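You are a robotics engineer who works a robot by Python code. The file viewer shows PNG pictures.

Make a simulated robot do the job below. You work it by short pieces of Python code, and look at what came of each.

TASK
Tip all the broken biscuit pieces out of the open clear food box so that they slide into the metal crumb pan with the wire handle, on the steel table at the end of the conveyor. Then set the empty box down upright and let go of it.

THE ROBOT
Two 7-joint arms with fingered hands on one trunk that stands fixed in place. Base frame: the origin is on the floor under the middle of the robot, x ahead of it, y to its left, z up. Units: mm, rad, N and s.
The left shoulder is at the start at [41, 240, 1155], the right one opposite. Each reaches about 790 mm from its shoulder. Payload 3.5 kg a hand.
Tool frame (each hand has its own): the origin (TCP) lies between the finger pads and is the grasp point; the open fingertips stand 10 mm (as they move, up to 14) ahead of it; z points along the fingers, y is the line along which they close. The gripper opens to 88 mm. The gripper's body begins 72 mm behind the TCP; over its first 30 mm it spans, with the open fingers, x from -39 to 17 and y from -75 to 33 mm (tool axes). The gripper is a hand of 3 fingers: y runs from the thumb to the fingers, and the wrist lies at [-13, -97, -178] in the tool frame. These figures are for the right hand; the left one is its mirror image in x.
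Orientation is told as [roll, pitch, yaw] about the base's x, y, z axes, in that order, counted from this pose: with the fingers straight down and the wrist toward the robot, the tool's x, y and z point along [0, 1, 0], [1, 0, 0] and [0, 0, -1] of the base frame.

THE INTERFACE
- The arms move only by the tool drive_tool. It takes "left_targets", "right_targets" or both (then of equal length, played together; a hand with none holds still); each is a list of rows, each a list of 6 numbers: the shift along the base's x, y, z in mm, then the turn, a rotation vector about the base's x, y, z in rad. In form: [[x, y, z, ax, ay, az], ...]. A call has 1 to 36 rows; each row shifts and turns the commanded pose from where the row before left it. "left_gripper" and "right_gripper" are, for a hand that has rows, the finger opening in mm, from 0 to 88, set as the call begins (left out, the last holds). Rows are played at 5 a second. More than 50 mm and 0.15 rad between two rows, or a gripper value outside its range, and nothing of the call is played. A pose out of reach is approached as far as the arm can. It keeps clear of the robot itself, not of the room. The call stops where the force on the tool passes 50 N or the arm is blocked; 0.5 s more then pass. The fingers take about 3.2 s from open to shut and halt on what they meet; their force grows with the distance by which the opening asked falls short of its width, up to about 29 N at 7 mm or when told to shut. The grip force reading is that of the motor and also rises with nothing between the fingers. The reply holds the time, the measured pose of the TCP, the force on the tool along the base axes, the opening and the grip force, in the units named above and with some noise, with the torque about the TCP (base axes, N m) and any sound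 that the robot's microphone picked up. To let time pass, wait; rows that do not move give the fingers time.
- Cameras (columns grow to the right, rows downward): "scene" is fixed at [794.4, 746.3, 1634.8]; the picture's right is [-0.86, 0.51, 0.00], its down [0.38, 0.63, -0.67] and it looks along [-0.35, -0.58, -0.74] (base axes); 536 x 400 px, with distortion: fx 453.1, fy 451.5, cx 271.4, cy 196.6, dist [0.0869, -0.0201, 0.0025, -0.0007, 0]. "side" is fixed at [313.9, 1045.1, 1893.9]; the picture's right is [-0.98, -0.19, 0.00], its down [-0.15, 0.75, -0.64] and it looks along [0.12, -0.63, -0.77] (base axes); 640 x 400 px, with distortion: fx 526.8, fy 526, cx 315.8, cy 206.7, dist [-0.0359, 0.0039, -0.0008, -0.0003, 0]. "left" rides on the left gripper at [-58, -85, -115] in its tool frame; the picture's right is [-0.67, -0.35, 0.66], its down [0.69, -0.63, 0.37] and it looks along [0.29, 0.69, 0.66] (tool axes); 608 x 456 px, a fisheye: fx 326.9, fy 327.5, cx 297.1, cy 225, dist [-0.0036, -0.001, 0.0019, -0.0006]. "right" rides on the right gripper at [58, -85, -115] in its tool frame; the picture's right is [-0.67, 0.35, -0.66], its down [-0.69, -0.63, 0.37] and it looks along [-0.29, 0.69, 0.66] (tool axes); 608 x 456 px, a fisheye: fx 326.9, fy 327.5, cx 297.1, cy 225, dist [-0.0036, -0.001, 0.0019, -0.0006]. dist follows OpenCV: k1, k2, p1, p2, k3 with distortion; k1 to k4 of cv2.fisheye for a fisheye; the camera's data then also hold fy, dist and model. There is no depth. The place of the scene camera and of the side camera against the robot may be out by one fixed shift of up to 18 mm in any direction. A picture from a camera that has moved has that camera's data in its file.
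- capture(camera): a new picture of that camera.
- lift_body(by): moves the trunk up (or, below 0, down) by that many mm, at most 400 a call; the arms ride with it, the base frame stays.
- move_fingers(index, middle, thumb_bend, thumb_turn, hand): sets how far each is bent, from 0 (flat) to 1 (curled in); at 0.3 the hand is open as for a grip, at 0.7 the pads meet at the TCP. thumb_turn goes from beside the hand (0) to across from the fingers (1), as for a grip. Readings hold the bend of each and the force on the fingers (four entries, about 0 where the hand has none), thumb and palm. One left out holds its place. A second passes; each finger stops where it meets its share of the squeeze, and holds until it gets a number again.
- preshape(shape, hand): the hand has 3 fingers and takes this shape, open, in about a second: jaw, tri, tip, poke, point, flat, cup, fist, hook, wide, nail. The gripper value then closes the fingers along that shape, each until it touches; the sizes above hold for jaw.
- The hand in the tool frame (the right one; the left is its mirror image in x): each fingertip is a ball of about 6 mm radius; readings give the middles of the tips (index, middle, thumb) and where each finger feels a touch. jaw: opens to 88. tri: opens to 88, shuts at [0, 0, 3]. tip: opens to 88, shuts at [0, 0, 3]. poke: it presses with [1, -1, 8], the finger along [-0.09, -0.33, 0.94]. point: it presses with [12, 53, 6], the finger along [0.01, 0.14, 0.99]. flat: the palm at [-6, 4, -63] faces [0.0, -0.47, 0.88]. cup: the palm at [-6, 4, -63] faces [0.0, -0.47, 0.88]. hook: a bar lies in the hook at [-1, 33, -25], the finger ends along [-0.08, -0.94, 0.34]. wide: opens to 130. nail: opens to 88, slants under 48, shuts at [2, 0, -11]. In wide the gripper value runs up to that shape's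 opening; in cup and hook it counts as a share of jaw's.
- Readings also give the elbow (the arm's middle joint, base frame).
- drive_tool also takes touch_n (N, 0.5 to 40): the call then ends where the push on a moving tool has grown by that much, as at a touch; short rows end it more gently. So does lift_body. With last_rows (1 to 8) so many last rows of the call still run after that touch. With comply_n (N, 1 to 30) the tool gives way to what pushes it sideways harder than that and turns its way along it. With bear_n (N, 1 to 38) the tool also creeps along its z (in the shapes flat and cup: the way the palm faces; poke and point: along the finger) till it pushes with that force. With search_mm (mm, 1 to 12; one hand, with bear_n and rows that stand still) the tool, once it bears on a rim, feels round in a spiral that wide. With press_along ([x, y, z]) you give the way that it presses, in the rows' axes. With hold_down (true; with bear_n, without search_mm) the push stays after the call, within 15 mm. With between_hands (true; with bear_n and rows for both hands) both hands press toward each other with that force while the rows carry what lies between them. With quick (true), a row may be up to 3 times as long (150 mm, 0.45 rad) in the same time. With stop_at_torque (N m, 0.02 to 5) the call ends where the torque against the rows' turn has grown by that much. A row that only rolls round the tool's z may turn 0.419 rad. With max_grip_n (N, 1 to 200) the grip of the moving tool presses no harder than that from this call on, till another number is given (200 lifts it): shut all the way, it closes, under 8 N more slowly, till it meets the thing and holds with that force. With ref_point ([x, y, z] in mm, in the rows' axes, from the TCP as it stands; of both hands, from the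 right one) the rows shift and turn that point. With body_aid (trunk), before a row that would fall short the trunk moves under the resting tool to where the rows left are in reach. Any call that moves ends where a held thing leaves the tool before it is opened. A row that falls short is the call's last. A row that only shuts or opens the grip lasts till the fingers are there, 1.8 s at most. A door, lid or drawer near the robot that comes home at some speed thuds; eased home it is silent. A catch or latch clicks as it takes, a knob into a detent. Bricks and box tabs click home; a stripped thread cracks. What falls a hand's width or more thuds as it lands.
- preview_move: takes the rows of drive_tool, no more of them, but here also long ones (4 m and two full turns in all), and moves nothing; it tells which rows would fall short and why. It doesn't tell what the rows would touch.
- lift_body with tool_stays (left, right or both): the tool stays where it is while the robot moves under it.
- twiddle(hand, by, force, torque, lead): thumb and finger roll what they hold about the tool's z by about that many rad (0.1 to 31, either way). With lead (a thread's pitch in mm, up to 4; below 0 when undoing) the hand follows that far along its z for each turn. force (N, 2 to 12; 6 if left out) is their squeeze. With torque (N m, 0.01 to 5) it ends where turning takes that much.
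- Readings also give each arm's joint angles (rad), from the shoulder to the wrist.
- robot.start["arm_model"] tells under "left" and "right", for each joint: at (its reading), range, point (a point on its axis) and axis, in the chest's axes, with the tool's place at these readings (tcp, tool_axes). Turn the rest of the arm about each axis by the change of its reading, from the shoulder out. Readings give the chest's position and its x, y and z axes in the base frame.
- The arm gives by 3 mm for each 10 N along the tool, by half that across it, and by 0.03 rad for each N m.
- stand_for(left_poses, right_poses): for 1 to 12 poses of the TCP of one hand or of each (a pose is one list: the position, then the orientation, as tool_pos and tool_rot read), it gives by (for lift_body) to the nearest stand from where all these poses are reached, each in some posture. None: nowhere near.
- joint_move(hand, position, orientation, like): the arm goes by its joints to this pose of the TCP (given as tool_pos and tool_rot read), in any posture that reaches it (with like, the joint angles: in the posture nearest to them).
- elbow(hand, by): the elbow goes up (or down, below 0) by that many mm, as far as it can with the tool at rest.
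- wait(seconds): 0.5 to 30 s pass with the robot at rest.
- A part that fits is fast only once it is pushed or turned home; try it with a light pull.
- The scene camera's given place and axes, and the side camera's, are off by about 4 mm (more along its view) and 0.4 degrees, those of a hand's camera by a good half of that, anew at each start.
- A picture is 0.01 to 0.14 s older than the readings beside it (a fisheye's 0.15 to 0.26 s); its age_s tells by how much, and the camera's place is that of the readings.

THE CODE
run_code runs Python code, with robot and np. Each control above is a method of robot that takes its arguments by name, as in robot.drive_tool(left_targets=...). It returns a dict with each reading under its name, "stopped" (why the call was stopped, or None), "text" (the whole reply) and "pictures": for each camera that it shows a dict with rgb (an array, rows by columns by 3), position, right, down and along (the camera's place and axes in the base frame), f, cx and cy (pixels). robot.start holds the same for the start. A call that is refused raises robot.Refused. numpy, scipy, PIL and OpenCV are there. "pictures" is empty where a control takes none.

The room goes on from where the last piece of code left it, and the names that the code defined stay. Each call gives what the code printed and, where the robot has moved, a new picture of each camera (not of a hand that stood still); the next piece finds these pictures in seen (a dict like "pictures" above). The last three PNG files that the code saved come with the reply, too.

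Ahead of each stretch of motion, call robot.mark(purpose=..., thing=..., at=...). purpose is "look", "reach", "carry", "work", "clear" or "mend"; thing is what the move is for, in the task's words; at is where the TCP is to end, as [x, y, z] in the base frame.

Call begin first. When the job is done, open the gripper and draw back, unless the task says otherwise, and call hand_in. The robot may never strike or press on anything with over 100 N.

Request:
begin()

```text
The code runs in /workdir/runs/start0.
time_s: 0.0
left_tool_pos: [344.6, 415.9, 1116.3]
left_tool_rot: [-0.003, 0.002, -0.001]
left_force: [-0.2, 0.6, -0.1]
left_moment: [-0.03, -0.01, -0.01]
left_gripper_width: 87.8
left_grip_force: 0.1
left_shape: jaw
left_bend: [0.3, 0.3, 0.3, 0.97]
left_finger forces: [0.0, 0.1, 0.1, 0.0, 0.0, 0.0]
left_fingertips: [[-5.6, 49.3, 1.2], [8.6, 49.6, 3.1], [0.1, -50.3, 0.6]]
left_joint angles: [-0.452, 1.501, 1.115, 2.229, 2.124, -1.745, 1.051]
left_elbow: [17.6, 540.0, 1164.8]
right_tool_pos: [405.2, 16.1, 1155.5]
right_tool_rot: [0.0, 0.002, 0.001]
right_force: [0.4, 0.2, 0.6]
right_moment: [-0.02, 0.02, 0.02]
right_gripper_width: 87.4
right_grip_force: 0.1
right_shape: jaw
right_bend: [0.3, 0.3, 0.3, 0.97]
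right_finger forces: [0.1, 0.0, 0.1, 0.1, 0.0, 0.1]
right_fingertips: [[5.0, 49.1, 2.2], [-8.4, 49.8, 2.7], [0.2, -50.4, 1.3]]
right_joint angles: [2.424, 0.787, -1.583, 1.998, -1.99, 1.611, -1.899]
right_elbow: [278.8, -278.8, 1391.3]
trunk travel left (down, up): [-233.0, 222.0]
chest position: [10.9, 1.6, 1156.5]
chest axes: [[0.9912, -0.0004, -0.1324], [0.0002, 1.0, -0.0016], [0.1324, 0.0015, 0.9912]]
at 0 s; pictures: scene, right, left, side
```

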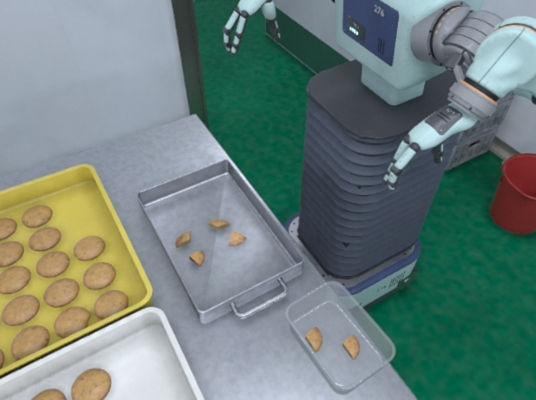

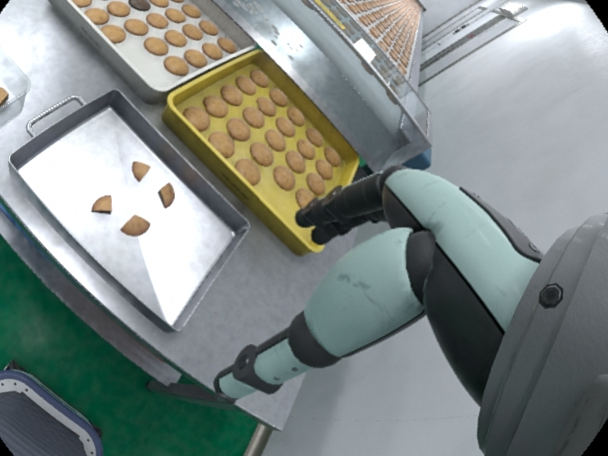

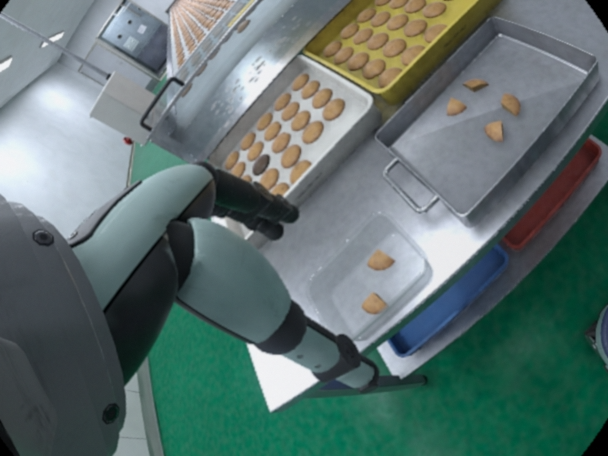

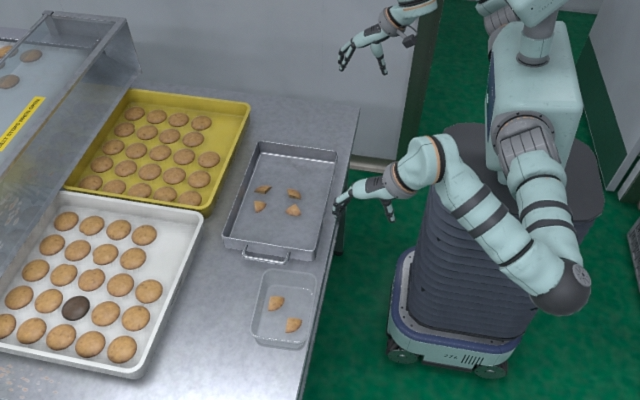

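```python
import cv2, numpy as np
from PIL import Image
print(robot.start.keys())
P=robot.start['pictures']
for k,v in P.items():
    print(k,{a:(b if a!='rgb' else b.shape) for a,b in v.items()})
print(robot.start['arm_model'])
def crop(pic,box,s,name):
    x0,y0,x1,y1=box
    im=cv2.resize(np.array(pic['rgb'])[y0:y1,x0:x1].astype(np.uint8),None,fx=s,fy=s,interpolation=cv2.INTER_CUBIC)
    Image.fromarray(im).save(name)
crop(P['scene'],(270,260,420,400),6,'a.png')
crop(P['side'],(210,230,340,370),6,'b.png')
crop(P['left'],(290,190,450,360),6,'c.png')
```

```text
dict_keys(['stopped', 'text', 'time_s', 'left_tool_pos', 'left_tool_rot', 'left_force', 'left_moment', 'left_gripper_width', 'left_grip_force', 'left_shape', 'left_bend', 'left_finger forces', 'left_fingertips', 'left_joint angles', 'left_elbow', 'right_tool_pos', 'right_tool_rot', 'right_force', 'right_moment', 'right_gripper_width', 'right_grip_force', 'right_shape', 'right_bend', 'right_finger forces', 'right_fingertips', 'right_joint angles', 'right_elbow', 'trunk travel left (down, up)', 'chest position', 'chest axes', 'pictures', 'arm_model'])
scene {'position': array([ 794.4,  746.3, 1634.8]), 'right': array([-0.8581,  0.5135,  0.    ]), 'down': array([ 0.3796,  0.6342, -0.6735]), 'along': array([-0.3459, -0.578 , -0.7391]), 'f': 453.1, 'cx': 271.4, 'cy': 196.6, 'fy': 451.5, 'dist': array([ 0.0869, -0.0201,  0.0025, -0.0007,  0.    ]), 'model': 'radial', 'age_s': 0.101, 'rgb': (400, 536, 3)}
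right {'position': array([ 318.3,   73.3, 1270.1]), 'right': array([ 0.3503, -0.6701,  0.6545]), 'down': array([-0.6297, -0.6857, -0.365 ]), 'along': array([ 0.6934, -0.2843, -0.6621]), 'f': 326.9, 'cx': 297.1, 'cy': 225.0, 'fy': 327.5, 'dist': array([-0.0036, -0.001 ,  0.0019, -0.0006]), 'model': 'fisheye', 'age_s': 0.186, 'rgb': (456, 608, 3)}
left {'position': array([ 258.3,  357.8, 1232.9]), 'right': array([-0.3507, -0.6707, -0.6536]), 'down': array([-0.629 ,  0.6858, -0.3662]), 'along': array([ 0.6938,  0.2826, -0.6624]), 'f': 326.9, 'cx': 297.1, 'cy': 225.0, 'fy': 327.5, 'dist': array([-0.0036, -0.001 ,  0.0019, -0.0006]), 'model': 'fisheye', 'age_s': 0.172, 'rgb': (456, 608, 3)}
side {'position': array([ 313.9, 1045.1, 1893.9]), 'right': array([-0.9818, -0.1897,  0.    ]), 'down': array([-0.1456,  0.7532, -0.6415]), 'along': array([ 0.1217, -0.6299, -0.7671]), 'f': 526.8, 'cx': 315.8, 'cy': 206.7, 'fy': 526.0, 'dist': array([-0.0359,  0.0039, -0.0008, -0.0003,  0.    ]), 'model': 'radial', 'age_s': 0.13, 'rgb': (400, 640, 3)}
{'left': {'at': [-0.45274, 1.50081, 1.11509, 2.22861, 2.12494, -1.7455, 1.05139], 'range': [[-1.15192, 2.96706], [-0.40143, 2.56563], [-2.56563, 2.56563], [0.03491, 2.51327], [-2.86234, 2.86234], [-2.86234, 2.86234], [-3.00197, 3.00197]], 'point': [[37.6, 171.2, 1.2], [28.8, 238.0, 3.2], [14.5, 327.1, 0.2], [3.1, 539.3, 11.3], [76.9, 519.6, 69.5], [212.7, 424.4, 170.8], [251.4, 424.5, 131.7]], 'axis': [[0.0008, -0.9549, -0.297], [0.9, 0.1301, -0.4159], [0.1583, -0.9868, 0.0338], [0.6295, 0.0745, -0.7734], [-0.6987, 0.4896, -0.5216], [-0.8866, -0.4288, -0.1737], [-0.703, -0.0011, 0.7112]], 'slides': [False, False, False, False, False, False, False], 'tcp': [332.4, 412.0, 7.5], 'tool_axes': [[0.0008, 1.0, 0.0023], [0.9911, -0.0011, 0.1335], [0.1335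, 0.0022, -0.9911]]}, 'right': {'at': [2.42356, 0.78679, -1.58354, 1.9977, -1.99055, 1.61111, -1.89839], 'range': [[-1.15192, 2.96706], [-0.40143, 2.56563], [-2.56563, 2.56563], [0.03491, 2.51327], [-2.86234, 2.86234], [-2.86234, 2.86234], [-3.00197, 3.00197]], 'point': [[37.6, -174.8, 0.7], [50.7, -231.9, 34.0], [103.1, -254.7, 104.0], [234.5, -280.3, 269.3], [258.0, -187.3, 267.0], [267.4, 0.3, 216.9], [306.1, 0.4, 177.7]], 'axis': [[-0.0004, -0.9558, 0.294], [0.7543, -0.1933, -0.6274], [0.5801, -0.2513, 0.7748], [-0.7503, 0.2054, 0.6283], [0.0485, 0.965, -0.2576], [-0.2324, 0.2814, -0.931], [0.7024, 0.0026, -0.7117]], 'slides': [False, False, False, False, False, False, False], 'tcp': [387.0, 13.5, 53.5], 'tool_axes': [[-0.0006, 1.0, 0.0031], [0.9912, 0.0002, 0.1326], [0.1326, 0.0032, -0.9912]]}}
at 0 s; pictures: a.png, b.png, c.png
```

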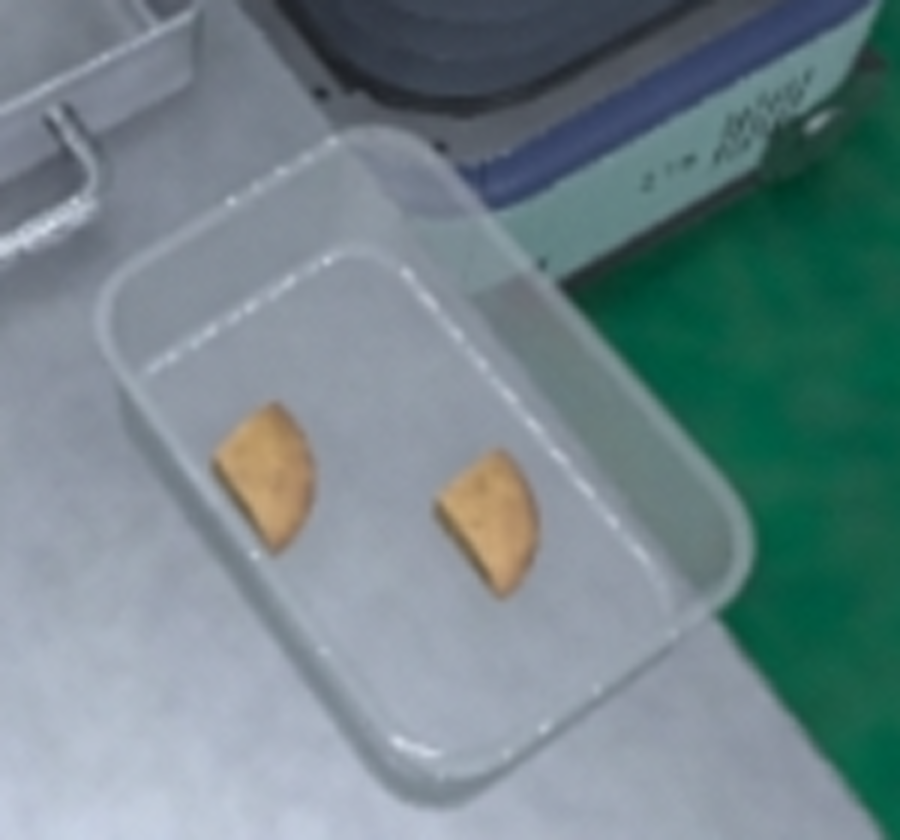

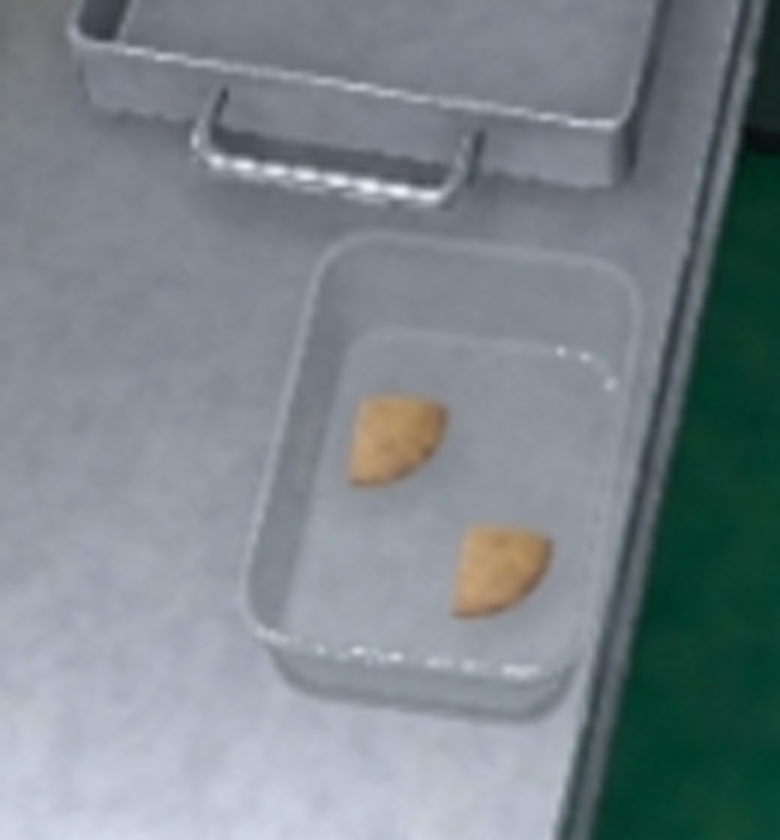

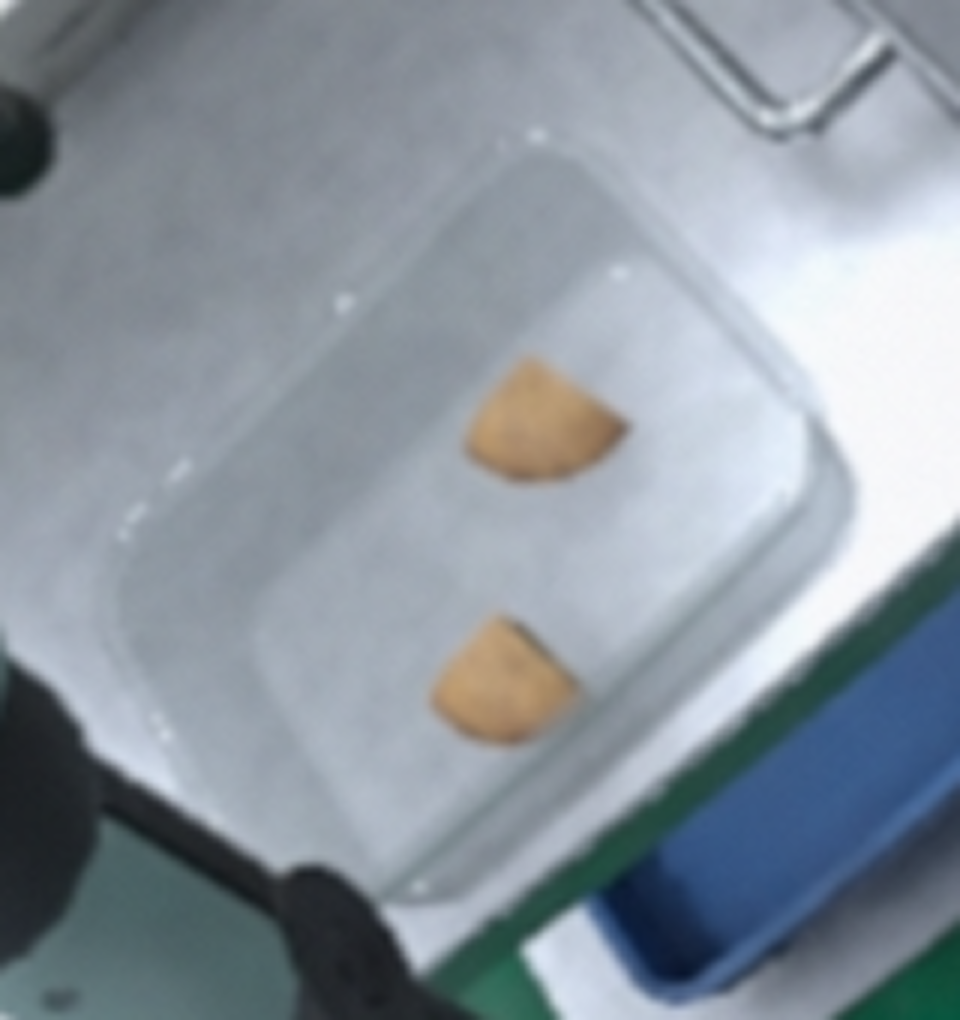

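```python
def KD(p): return np.array([[p['f'],0,p['cx']],[0,p['fy'],p['cy']],[0,0,1.]]),np.array(p['dist'],float)
def RR(p): return np.array([p['right'],p['down'],p['along']],float)
def ray(p,uv):
    K,D=KD(p); a=np.array(uv,float).reshape(1,1,2)
    n=(cv2.fisheye.undistortPoints(a,K,D) if p['model']=='fisheye' else cv2.undistortPoints(a,K,D)).ravel()
    d=RR(p).T@np.array([n[0],n[1],1.]); return np.array(p['position'],float),d/np.linalg.norm(d)
def proj(p,X):
    X=np.array(X,float).reshape(-1,3); c=(X-p['position'])@RR(p).T
    K,D=KD(p)
    if p['model']=='fisheye':
        r=np.hypot(c[:,0],c[:,1]); t=np.arctan2(r,c[:,2]); td=t*(1+D[0]*t**2+D[1]*t**4+D[2]*t**6+D[3]*t**8)
        return np.c_[K[0,0]*td*c[:,0]/r+K[0,2],K[1,1]*td*c[:,1]/r+K[1,2]]
    return cv2.projectPoints(c,np.zeros(3),np.zeros(3),K,D)[0].reshape(-1,2)
def tri(obs):
    A=np.zeros((3,3));b=np.zeros(3);rs=[]
    for p,uv in obs:
        o,d=ray(p,uv);M=np.eye(3)-np.outer(d,d);A+=M;b+=M@o;rs.append((o,M))
    X=np.linalg.solve(A,b);return X.round(1),[round(float(np.linalg.norm(M@(X-o))),1) for o,M in rs]
def onz(p,uv,z):
    o,d=ray(p,uv);return (o+d*(z-o[2])/d[2]).round(1)
def blobs(p):
    im=np.array(p['rgb']).astype(int)
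    m=((im[...,0]-im[...,2]>35)&(im[...,0]>im[...,1]+8)).astype(np.uint8)
    n,l,s,c=cv2.connectedComponentsWithStats(m)
    return [(c[i].round(1),s[i,4]) for i in range(1,n) if 30<s[i,4]<3000]
def near(p,uv):
    B=blobs(p);return min(B,key=lambda b:np.linalg.norm(b[0]-uv))[0]
pts={'b1':dict(scene=(314,339),side=(276,303),left=(380,260)),
'b2':dict(scene=(351,347),side=(293,324),left=(373,303)),
'p1':dict(scene=(184,239),side=(262,189),left=(475,84),right=(166,195)),
'p2':dict(scene=(197,257),side=(260,206),left=(456,106),right=(140,170)),
'p3':dict(scene=(219,224),side=(294,194),left=(510,103),right=(135,226)),
'p4':dict(scene=(237,238),side=(293,210),left=(495,130),right=(102,205))}
OB={}
for k,v in pts.items():
    o={c:near(P[c],np.array(uv)) for c,uv in v.items()};OB[k]=o
    print(k,tri([(P[c],uv) for c,uv in o.items()]),'fixed',tri([(P[c],o[c]) for c in('scene','side')]), 'hand',tri([(P[c],o[c]) for c in('left','right')]) if 'right' in o else '')
crop(P['scene'],(125,145,320,335),5,'a.png')
crop(P['side'],(210,130,350,280),6,'b.png')
crop(P['left'],(360,0,608,235),4,'c.png')
```

```text
b1 (array([524. , 451.9, 797.7]), [2.0, 1.9, 1.5]) fixed (array([524.4, 455.3, 804. ]), [0.7, 0.7]) hand 
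b2 (array([472.4, 499.6, 798.5]), [3.0, 1.3, 2.8]) fixed (array([472.4, 503.3, 804.8]), [0.2, 0.2]) hand 
p1 (array([643.2, 107.2, 797.2]), [5.6, 3.0, 2.3, 4.7]) fixed (array([644.9, 107.6, 801.8]), [3.2, 3.2]) hand (array([640.8, 109.3, 796.1]), [1.9, 1.9])
p2 (array([636.8, 171.4, 799.9]), [4.8, 3.1, 1.8, 4.8]) fixed (array([638.7, 171.7, 803.9]), [2.7, 2.7]) hand (array([633.9, 173.3, 799.6]), [2.1, 2.1])
p3 (array([555.2, 108.5, 799.1]), [5.5, 2.8, 3.2, 3.7]) fixed (array([556.9, 109.1, 803.3]), [3.4, 3.4]) hand (array([555.4, 109.7, 794.8]), [1.9, 1.9])
p4 (array([541.3, 169.5, 800.9]), [4.5, 3.7, 2.8, 4.0]) fixed (array([543.2, 172.6, 807.9]), [3.0, 3.0]) hand (array([541.2, 170.6, 797. ]), [2.4, 2.4])
at 0 s; pictures: a.png, b.png, c.png
```

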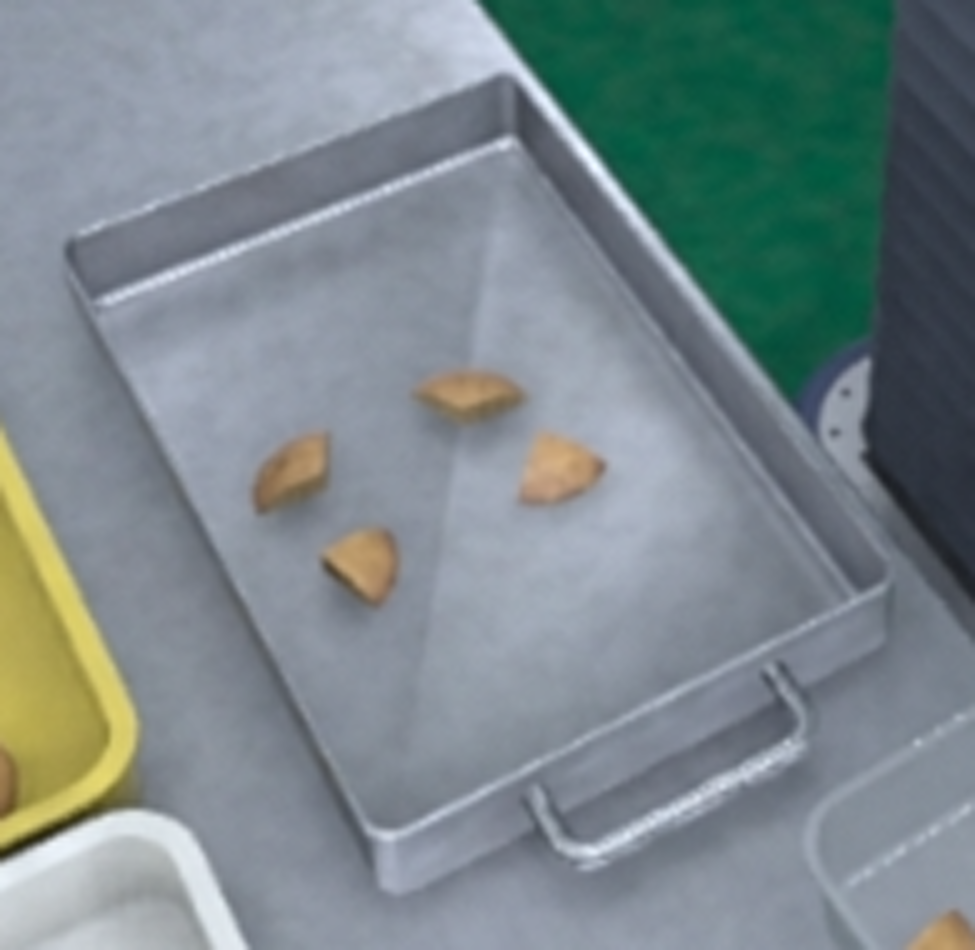

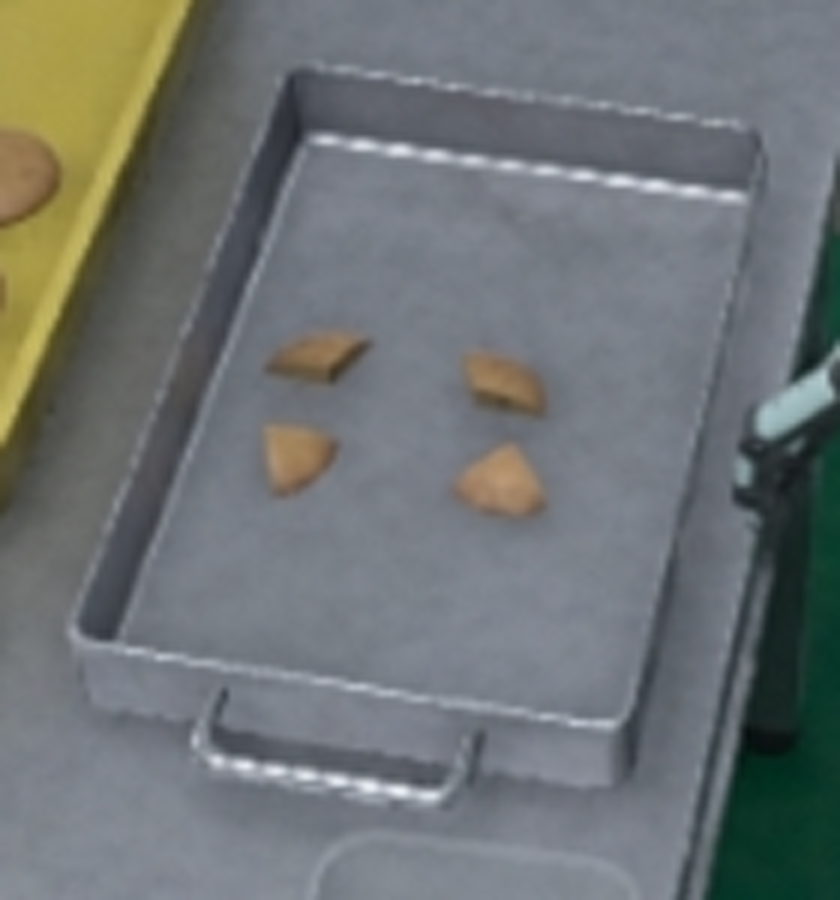

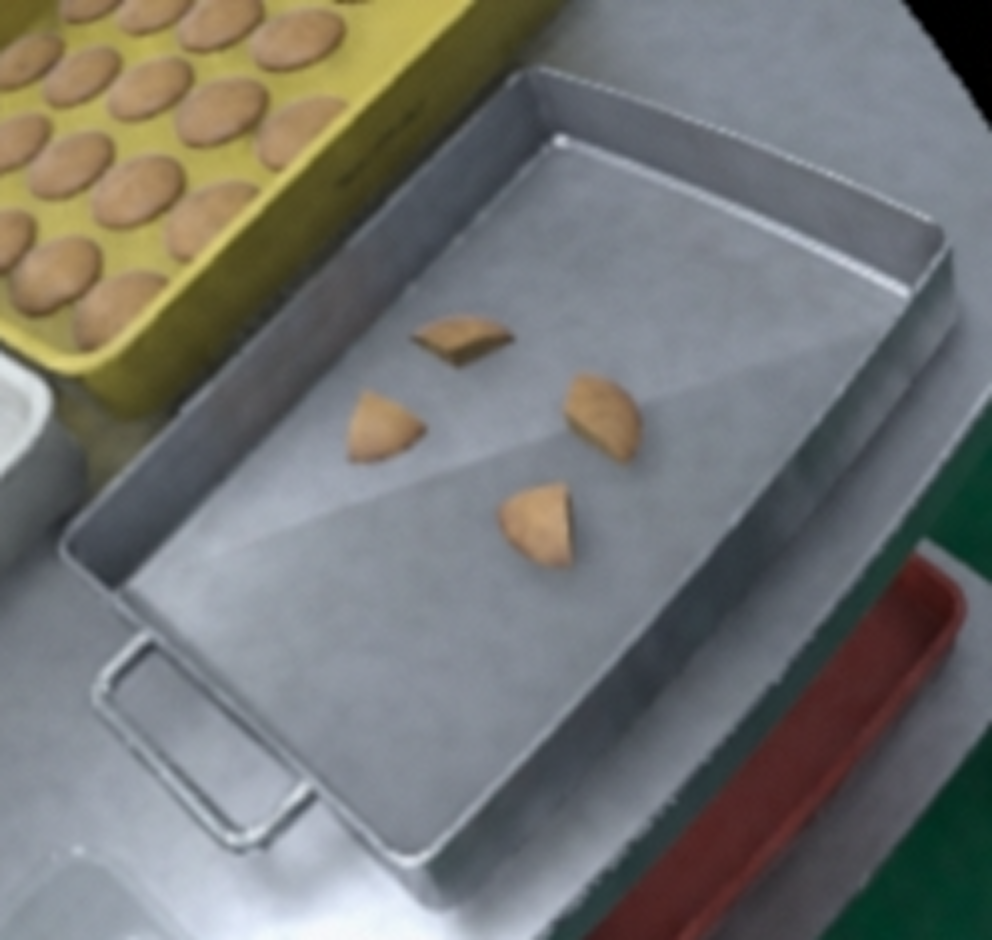

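```python
def avg(cam,n=6):
    ims=[];
    for i in range(n):
        r=robot.capture(camera=cam);p=r['pictures'][cam];ims.append(np.array(p['rgb']).astype(float))
    p=dict(p);p['rgb']=np.mean(ims,0);return p
A={c:avg(c) for c in P}
def un(u,v,x0,y0,s): return ((u+.5)/s-.5+x0,(v+.5)/s-.5+y0)
sc=lambda u,v:un(u,v,125,145,5); sd=lambda u,v:un(u,v,210,130,6); lf=lambda u,v:un(u,v,360,0,4)
C={'far-right':(sc(70,243),sd(293,70),lf(527,68)),
'near-right':(sc(510,75),sd(757,128),lf(946,232)),
'near-left':(sc(889,578),sd(622,723),lf(410,862)),
'far-left':(sc(380,836),sd(74,636),lf(63,548)),
'h1':(sc(535,792),sd(222,693),lf(147,637)),'h2':(sc(772,670),sd(477,735),lf(310,790))}
for k,v in C.items():
    print(k,tri(list(zip([P['scene'],P['side'],P['left']],v))))
def crop2(pic,box,s,name,lines=None,stretch=True):
    x0,y0,x1,y1=box
    im=np.array(pic['rgb'])[y0:y1,x0:x1].astype(np.float32)
    if stretch:
        lo,hi=np.percentile(im,[8,97]); im=(im-lo)/(hi-lo)*255
    im=np.clip(cv2.resize(im,None,fx=s,fy=s,interpolation=cv2.INTER_CUBIC),0,255).astype(np.uint8).copy()
    for L,col in (lines or []):
        uv=(proj(pic,L)-[x0,y0]+.5)*s-.5
        for q in uv: cv2.circle(im,(int(round(q[0])),int(round(q[1]))),1,col,-1)
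    Image.fromarray(im).save(name)
crop2(A['scene'],(270,260,420,400),6,'a.png')
crop2(A['side'],(210,230,340,370),6,'b.png')
crop2(A['left'],(290,190,450,360),6,'c.png')
```

```text
far-right (array([689.4, -32.7, 843.4]), [7.6, 3.2, 5.4])
near-right (array([460.8, -29.1, 847.3]), [6.0, 2.8, 5.6])
near-left (array([460.5, 314.9, 840. ]), [1.3, 1.5, 0.3])
far-left (array([692.6, 312.5, 835.3]), [3.2, 2.6, 2.7])
h1 (array([629.9, 318.3, 821.4]), [2.1, 2.0, 0.3])
h2 (array([520.1, 319.2, 821.9]), [2.1, 2.1, 0.4])
at 0 s; pictures: a.png, b.png, c.png
```

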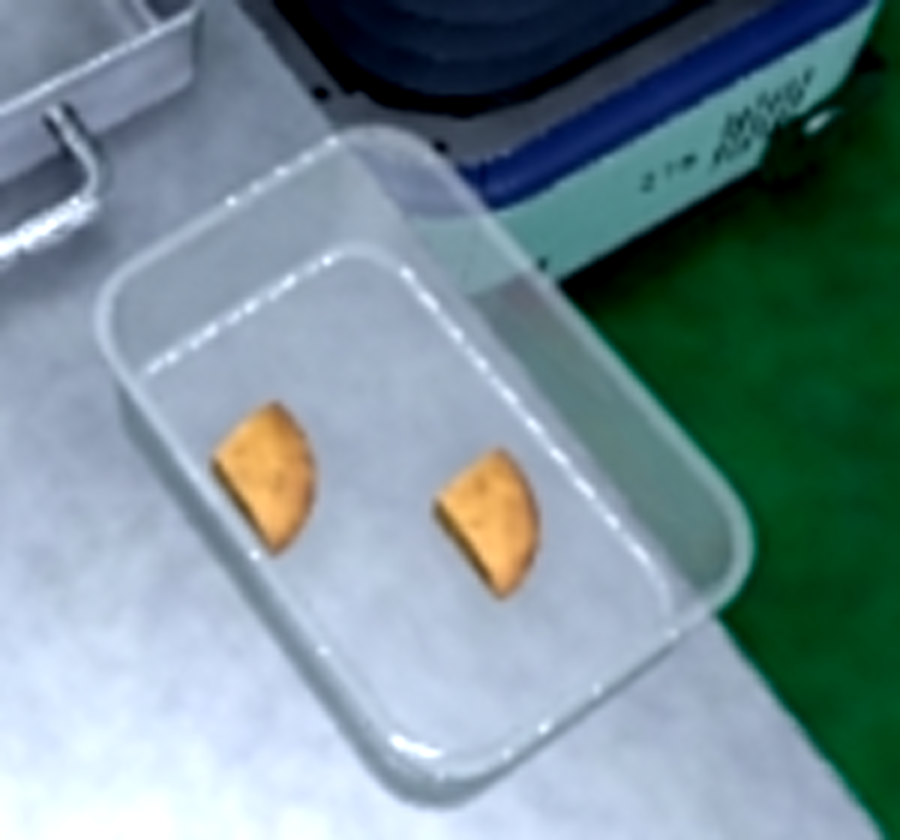

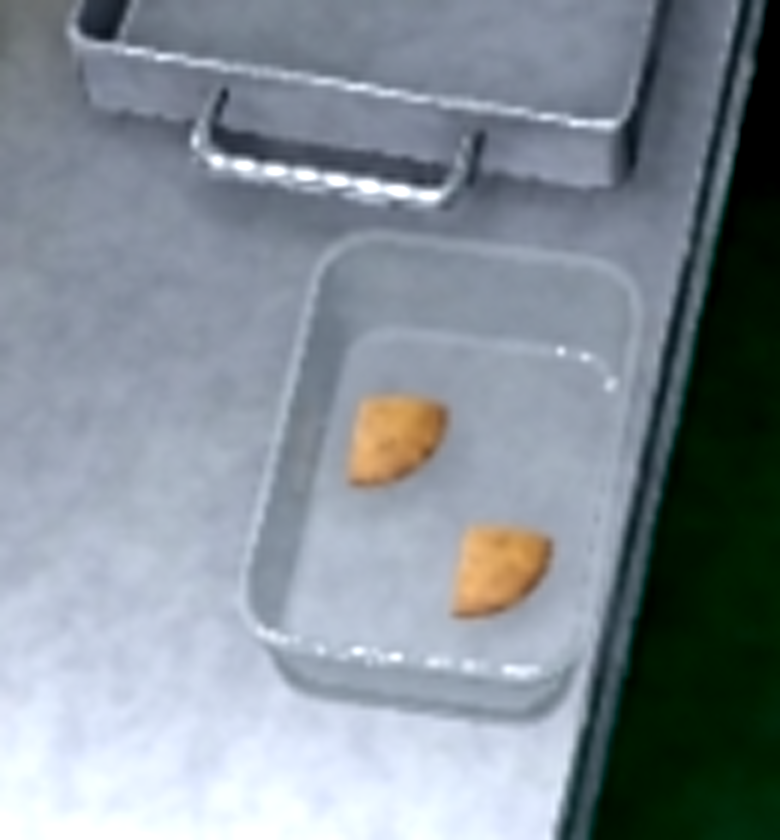

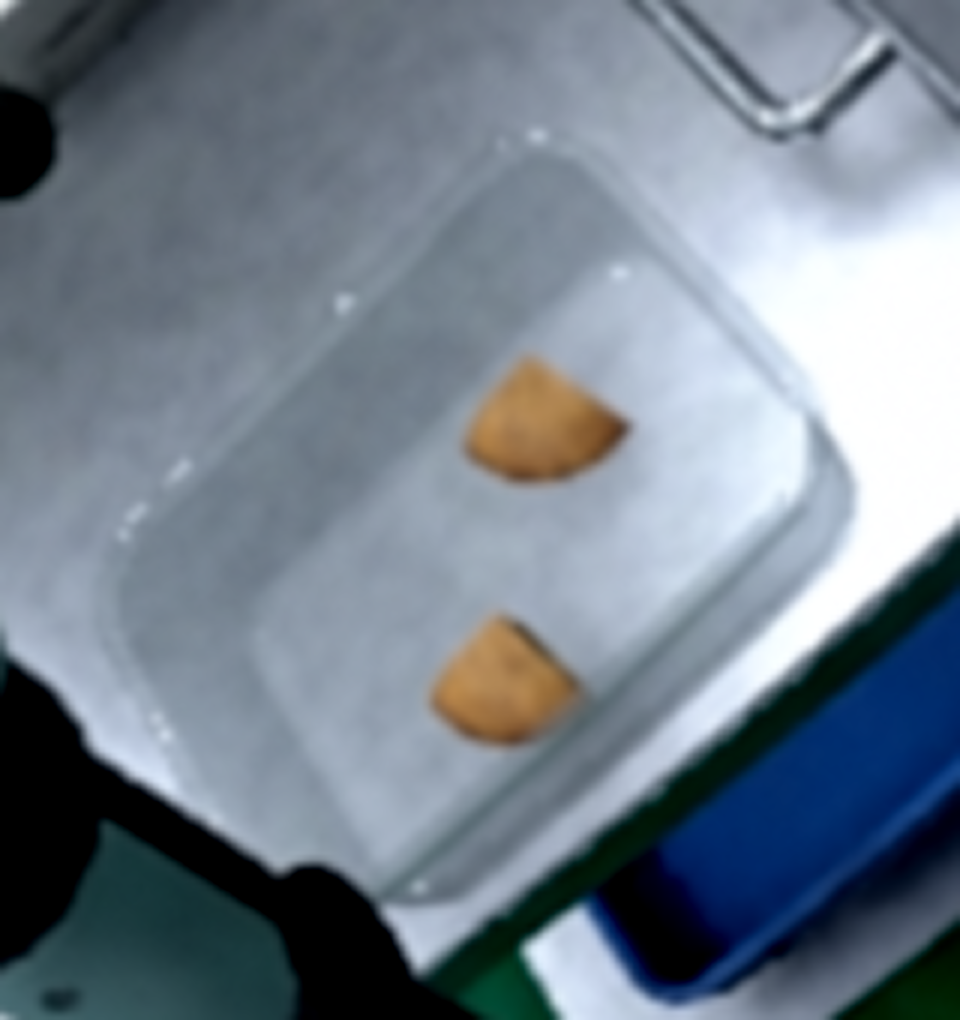

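```python
from scipy.optimize import least_squares
from scipy.spatial.transform import Rotation as Rot
sc=lambda u,v:un(u,v,270,260,6); sd=lambda u,v:un(u,v,210,230,6); lf=lambda u,v:un(u,v,290,190,6)
# bundle adjust the cameras
obs=[dict(o) for o in OB.values()]+[dict(zip(['scene','side','left'],v)) for v in C.values()]
cams=['scene','side','left','right']
def adj(p,d):
    q=dict(p);R=Rot.from_rotvec(d[3:]);q['position']=p['position']+d[:3]
    for k in('right','down','along'):q[k]=R.apply(np.array(p[k],float))
    return q
X0=np.array([tri([(P[c],uv) for c,uv in o.items()])[0] for o in obs])
def mk(x,S=P):
    return {c:adj(S[c],x[6*i:6*i+6]+(np.r_[x[24:27],0,0,0] if i<2 else 0)) for i,c in enumerate(cams)}
def res(x):
    Q=mk(x);X=x[27:].reshape(-1,3);r=[]
    for o,Xi in zip(obs,X):
        for c,uv in o.items(): r+=list((proj(Q[c],Xi)[0]-uv)/0.5)
    for i in range(4):
        s=1 if i<2 else .55
        r+=list(x[6*i:6*i+3]/(3*s))+list(x[6*i+3:6*i+6]/(0.005*s))
    return np.r_[r,x[24:27]/8]
s=least_squares(res,np.r_[np.zeros(27),X0.ravel()],x_scale='jac');xb=s.x
print(xb[:24].reshape(4,6).round(4),xb[24:27].round(1),s.cost);print(xb[27:].reshape(-1,3).round(1))
Q=mk(xb,A)
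rim={'scene':[sc(*a) for a in[(103,320),(125,270),(232,202),(300,160),(375,131),(440,165),(520,256),(620,372),(715,483),(745,545),(715,602),(600,689),(520,745),(450,773),(390,742),(322,651),(220,508),(130,383)]],
'side':[sd(*a) for a in[(370,237),(480,246),(590,259),(634,305),(620,430),(600,560),(570,655),(520,671),(420,661),(330,650),(265,634),(248,585),(265,500),(292,380),(322,268)]],
'left':[lf(*a) for a in[(538,135),(345,302),(180,468),(130,522),(108,610),(163,733),(640,205),(720,300),(795,392),(818,460),(770,530),(680,620),(560,738),(450,842)]]}
flo={'scene':[sc(*a) for a in[(160,367),(250,310),(350,250),(405,272),(500,392),(620,527),(668,600)]],
'side':[sd(*a) for a in[(390,331),(470,339),(565,351),(611,385),(350,350),(320,470),(292,600),(595,500)]],
'left':[lf(*a) for a in[(620,268),(500,372),(380,482),(280,580),(258,640),(300,735),(360,845),(690,300)]]}
def sdf(p,c,a,b,th,r):
    R=np.array([[np.cos(th),np.sin(th)],[-np.sin(th),np.cos(th)]]);q=np.abs(R@(p[:2]-c))-[a-r,b-r]
    return np.linalg.norm(np.maximum(q,0))+min(max(q),0)-r
def onz2(p,uv,z):
    o,d=ray(p,uv);return o+d*(z-o[2])/d[2]
def fit(D,z0,Q):
    f=lambda x:[sdf(onz2(Q[c],uv,x[2]),x[:2],x[3],x[4],x[5],x[6]) for c in D for uv in D[c]]
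    s=least_squares(f,[495,475,z0,60,85,0,20]);print(s.x.round(3),np.std(s.fun).round(2));return s.x
rimf=fit(rim,850,Q);flof=fit(flo,795,Q)
fit(rim,850,P);fit(flo,795,P)
def rr(x,n=12):
    cx,cy,z,a,b,th,r=x;L=[]
    for k,(sx,sy) in enumerate([(1,1),(-1,1),(-1,-1),(1,-1)]):
        for t in np.linspace(k*np.pi/2,(k+1)*np.pi/2,n):L.append([sx*(a-r)+r*np.cos(t),sy*(b-r)+r*np.sin(t)])
    L=np.array(L+[L[0]]);M=[]
    for p,q in zip(L[:-1],L[1:]):
        for t in np.linspace(0,1,max(1,int(np.linalg.norm(q-p)/3)),endpoint=False):M.append(p+(q-p)*t)
    M=np.array(M)@np.array([[np.cos(th),np.sin(th)],[-np.sin(th),np.cos(th)]])+[cx,cy]
    return np.c_[M,np.full(len(M),z)]
L=[(rr(rimf),(255,0,0)),(rr(flof),(255,255,0))]
crop2(Q['scene'],(270,260,420,400),6,'a.png',L)
crop2(Q['side'],(210,230,340,370),6,'b.png',L)
crop2(Q['left'],(290,190,450,360),6,'c.png',L)
```

```text
[[-8.9100e-01 -2.3197e+00 -3.5738e+00  4.1000e-03  1.3000e-03  3.8000e-03]
 [ 7.3330e-01  1.6176e+00  1.2328e+00 -1.3000e-03 -3.6000e-03 -2.7000e-03]
 [-1.3822e+00  6.3450e-01  2.2500e-02  5.0000e-04  1.3000e-03  9.0000e-04]
 [ 1.4299e+00 -4.2210e-01  6.8560e-01 -3.0000e-04 -2.3000e-03 -1.2000e-03]] [ -1.1  -5.  -16.6] 12.524821082003426
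[[525.4 452.7 792.2]
 [474.  500.1 793.1]
 [645.5 108.1 791. ]
 [639.  172.7 794.2]
 [558.2 108.7 791.1]
 [544.  170.1 793.3]
 [689.7 -30.8 836.1]
 [462.5 -33.3 833.9]
 [463.  314.7 830.5]
 [692.3 314.6 831. ]
 [630.9 319.8 816.4]
 [522.2 319.6 814.2]]
[4.95744e+02 4.78427e+02 8.42578e+02 6.39430e+01 8.81330e+01 4.90000e-02
 2.52030e+01] 1.31
[4.96211e+02 4.79269e+02 7.87617e+02 5.41180e+01 7.89120e+01 5.30000e-02
 2.02190e+01] 1.12
[4.93600e+02 4.78299e+02 8.48680e+02 6.42510e+01 8.90160e+01 4.90000e-02
 2.51100e+01] 2.12
[4.94046e+02 4.77522e+02 7.92612e+02 5.56050e+01 7.79490e+01 5.90000e-02
 1.96670e+01] 1.84
at 0 s; pictures: a.png, b.png, c.png
```

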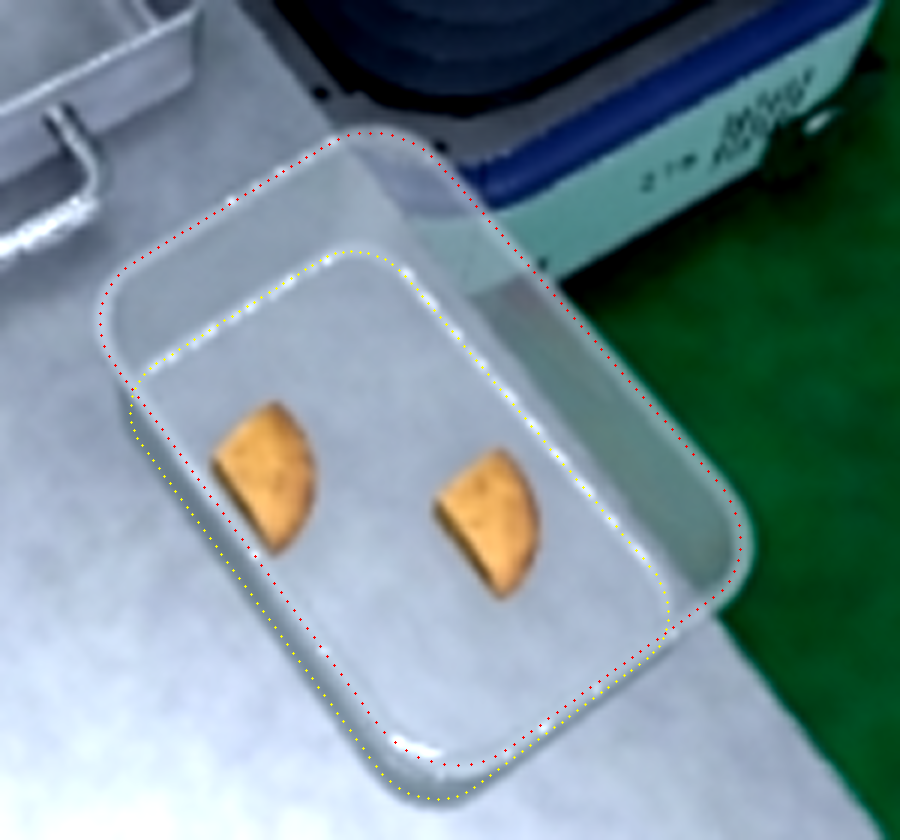

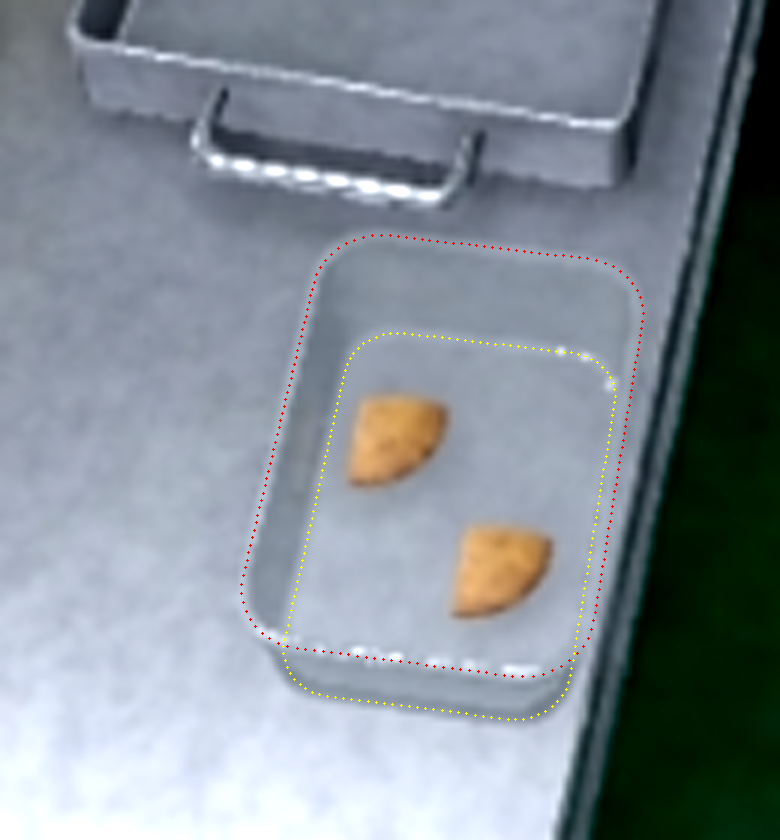

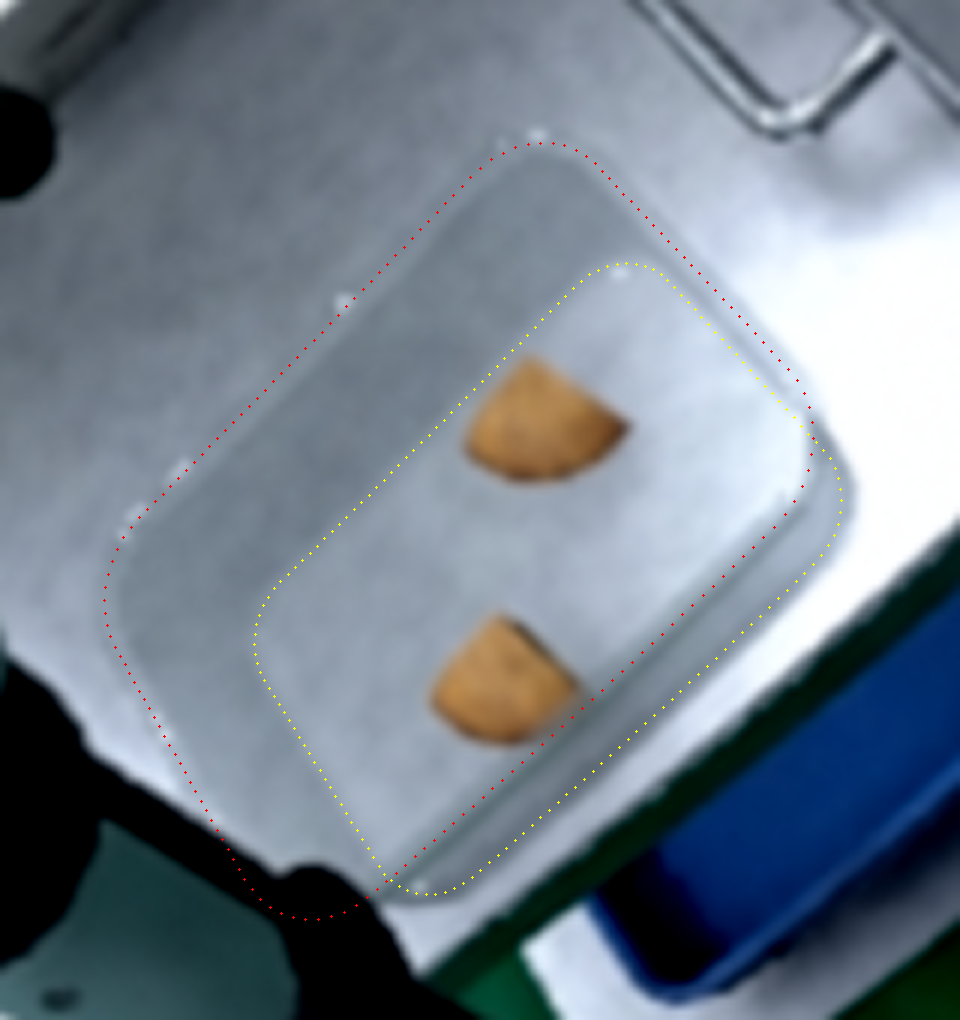

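```python
R0=Rot.from_matrix(np.array([[0,1,0],[1,0,0],[0,0,-1.]]).T)
E=lambda rpy:Rot.from_euler('xyz',rpy)
def rows_of(poses,p0,r0):
    out=[]
    for p,r in poses:
        out.append([float(a) for a in np.r_[p-p0,(r*r0.inv()).as_rotvec()]]);p0,r0=p,r
    return out
def ss(t): return t*t*(3-2*t)
def slerp(a,b,t): return Rot.from_rotvec((b*a.inv()).as_rotvec()*t)*a
def bez(Ps,t):
    Ps=[np.array(p,float) for p in Ps]
    while len(Ps)>1: Ps=[a+(b-a)*t for a,b in zip(Ps[:-1],Ps[1:])]
    return Ps[0]
def mx(rows):
    a=np.array(rows);return len(a),np.linalg.norm(a[:,:3],axis=1).max().round(1),np.linalg.norm(a[:,3:],axis=1).max().round(3)
cp=np.array(robot.start['left_tool_pos'],float);cr=E(robot.start['left_tool_rot'])
Bc=np.array([495.8,478.5,785.]);Br=E([0,0,0.05])
gb=np.array([-59.5,0,36.]);gR=E([0.6,-0.1,0.05]);gp=Bc+Br.apply(gb)
pre=gp+np.array([-6,-12,62.])
N=12
app=[(bez([cp,cp+[40,25,-70],pre+[-8,-16,80],pre],ss(t)),slerp(cr,gR,ss(t))) for t in np.arange(1,N+1)/N]
def tool_for(bp,br): return bp+br.apply(gb), br*Br.inv()*gR
lip=np.array([0,90,58.])
for yaw in (0.05,0.3):
    seq=app+[(gp,gR),(gp+[0,0,80],gR)]
    for th in np.linspace(0,2.3,9):
        br=E([-th,0,yaw]);lz=max(822,822+(br.apply(lip)-br.apply([0,81,0]))[2])+40*max(0,1-th)
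        seq.append(tool_for(np.array([577,225,lz])-br.apply(lip),br))
    r=robot.preview_move(left_targets=rows_of(seq,cp,cr));print(r)
print(mx(rows_of(app,cp,cr)),gp,pre,[s[0].round() for s in seq[-9:]])
```

```text
{'stopped': None, 'text': 'every row is in reach\nleft fingertips at the last pose, as now bent (base frame): [[563.0, 269.0, 908.0], [563.0, 266.0, 894.0], [465.0, 257.0, 909.0]]', 'every row is in reach': '', 'left fingertips at the last pose, as now bent (base frame)': [[563.0, 269.0, 908.0], [563.0, 266.0, 894.0], [465.0, 257.0, 909.0]], 'pictures': {}}
{'stopped': None, 'text': 'every row is in reach\nleft fingertips at the last pose, as now bent (base frame): [[552.0, 264.0, 908.0], [553.0, 262.0, 894.0], [460.0, 228.0, 909.0]]', 'every row is in reach': '', 'left fingertips at the last pose, as now bent (base frame)': [[552.0, 264.0, 908.0], [553.0, 262.0, 894.0], [460.0, 228.0, 909.0]], 'pictures': {}}
(12, np.float64(32.0), np.float64(0.076)) [436.37435951 475.52623943 821.        ] [430.37435951 463.52623943 883.        ] [array([547., 121., 898.]), array([548., 119., 908.]), array([546., 124., 913.]), array([542., 136., 912.]), array([537., 153., 911.]), array([530., 175., 908.]), array([522., 200., 914.]), array([515., 225., 913.]), array([507., 249., 904.])]
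at 0 s; pictures: scene, side
```

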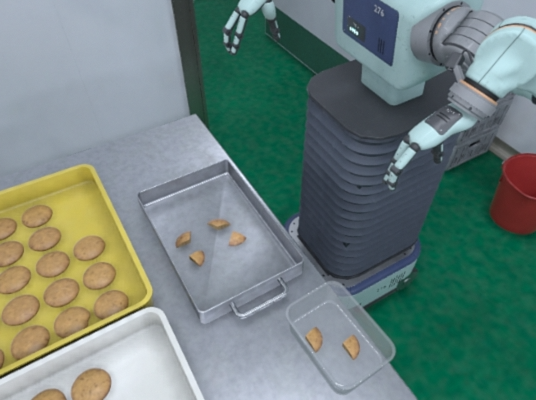

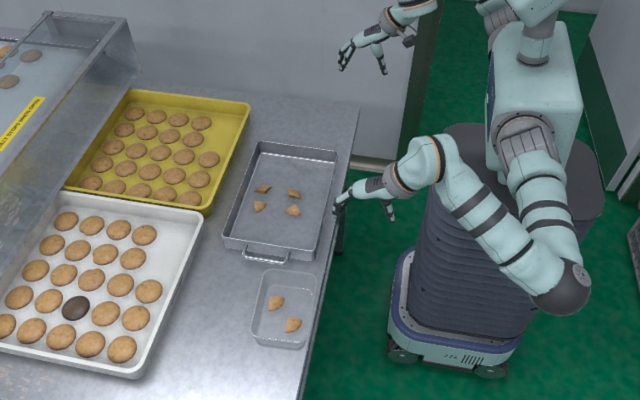

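```python
def show(r):
    print('stopped',r['stopped'])
    print('\n'.join(l for l in r['text'].split('\n') if not l.startswith('right')))
def go(poses,**k):
    global cp,cr,last
    rows=rows_of(poses,cp,cr);print(mx(rows))
    last=robot.drive_tool(left_targets=rows,**k);show(last)
    if last['stopped']: cp=np.array(last['left_tool_pos'],float);cr=E(last['left_tool_rot'])
    else: cp,cr=poses[-1]
    return last
robot.mark(purpose='reach',thing='clear food box',at=[float(a) for a in gp.round()])
go(app,left_gripper=40)
Q2={c:adj(avg(c,4),xb[6*i:6*i+6]+(np.r_[xb[24:27],0,0,0] if i<2 else 0)) for i,c in enumerate(cams[:3])}
crop2(Q2['left'],(150,30,608,456),2,'c.png',L,stretch=False)
crop2(Q2['left'],(150,30,608,456),2,'b.png',None,stretch=False)
```

```text
(12, np.float64(32.0), np.float64(0.076))
stopped None
time_s: 3.4
left_tool_pos: [428.6, 462.5, 885.2]
left_tool_rot: [0.601, -0.105, 0.047]
left_force: [0.5, 0.3, -0.1]
left_moment: [0.0, 0.06, 0.01]
left_gripper_width: 38.4
left_grip_force: 0.0
left_shape: jaw
left_bend: [0.52, 0.52, 0.53, 1.0]
left_finger forces: [0.0, 0.0, 0.0, 0.0, 0.0, 0.1]
left_fingertips: [[-4.8, 25.6, 2.6], [9.0, 25.8, 3.4], [0.3, -25.4, 2.9]]
left_joint angles: [-1.021, 2.416, 0.398, 2.114, 0.653, -1.194, 2.068]
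left_elbow: [203.8, 460.0, 1277.8]
left joints allow a turn about the tool's z of: [0.873, -0.349]
trunk travel left (down, up): [-233.0, 222.0]
chest position: [13.1, 1.8, 1155.5]
chest axes: [[0.9911, -0.0002, -0.1333], [0.0, 1.0, -0.0012], [0.1333, 0.0012, 0.9911]]
at 3 s; pictures: scene, left, side, c.png, b.png
```

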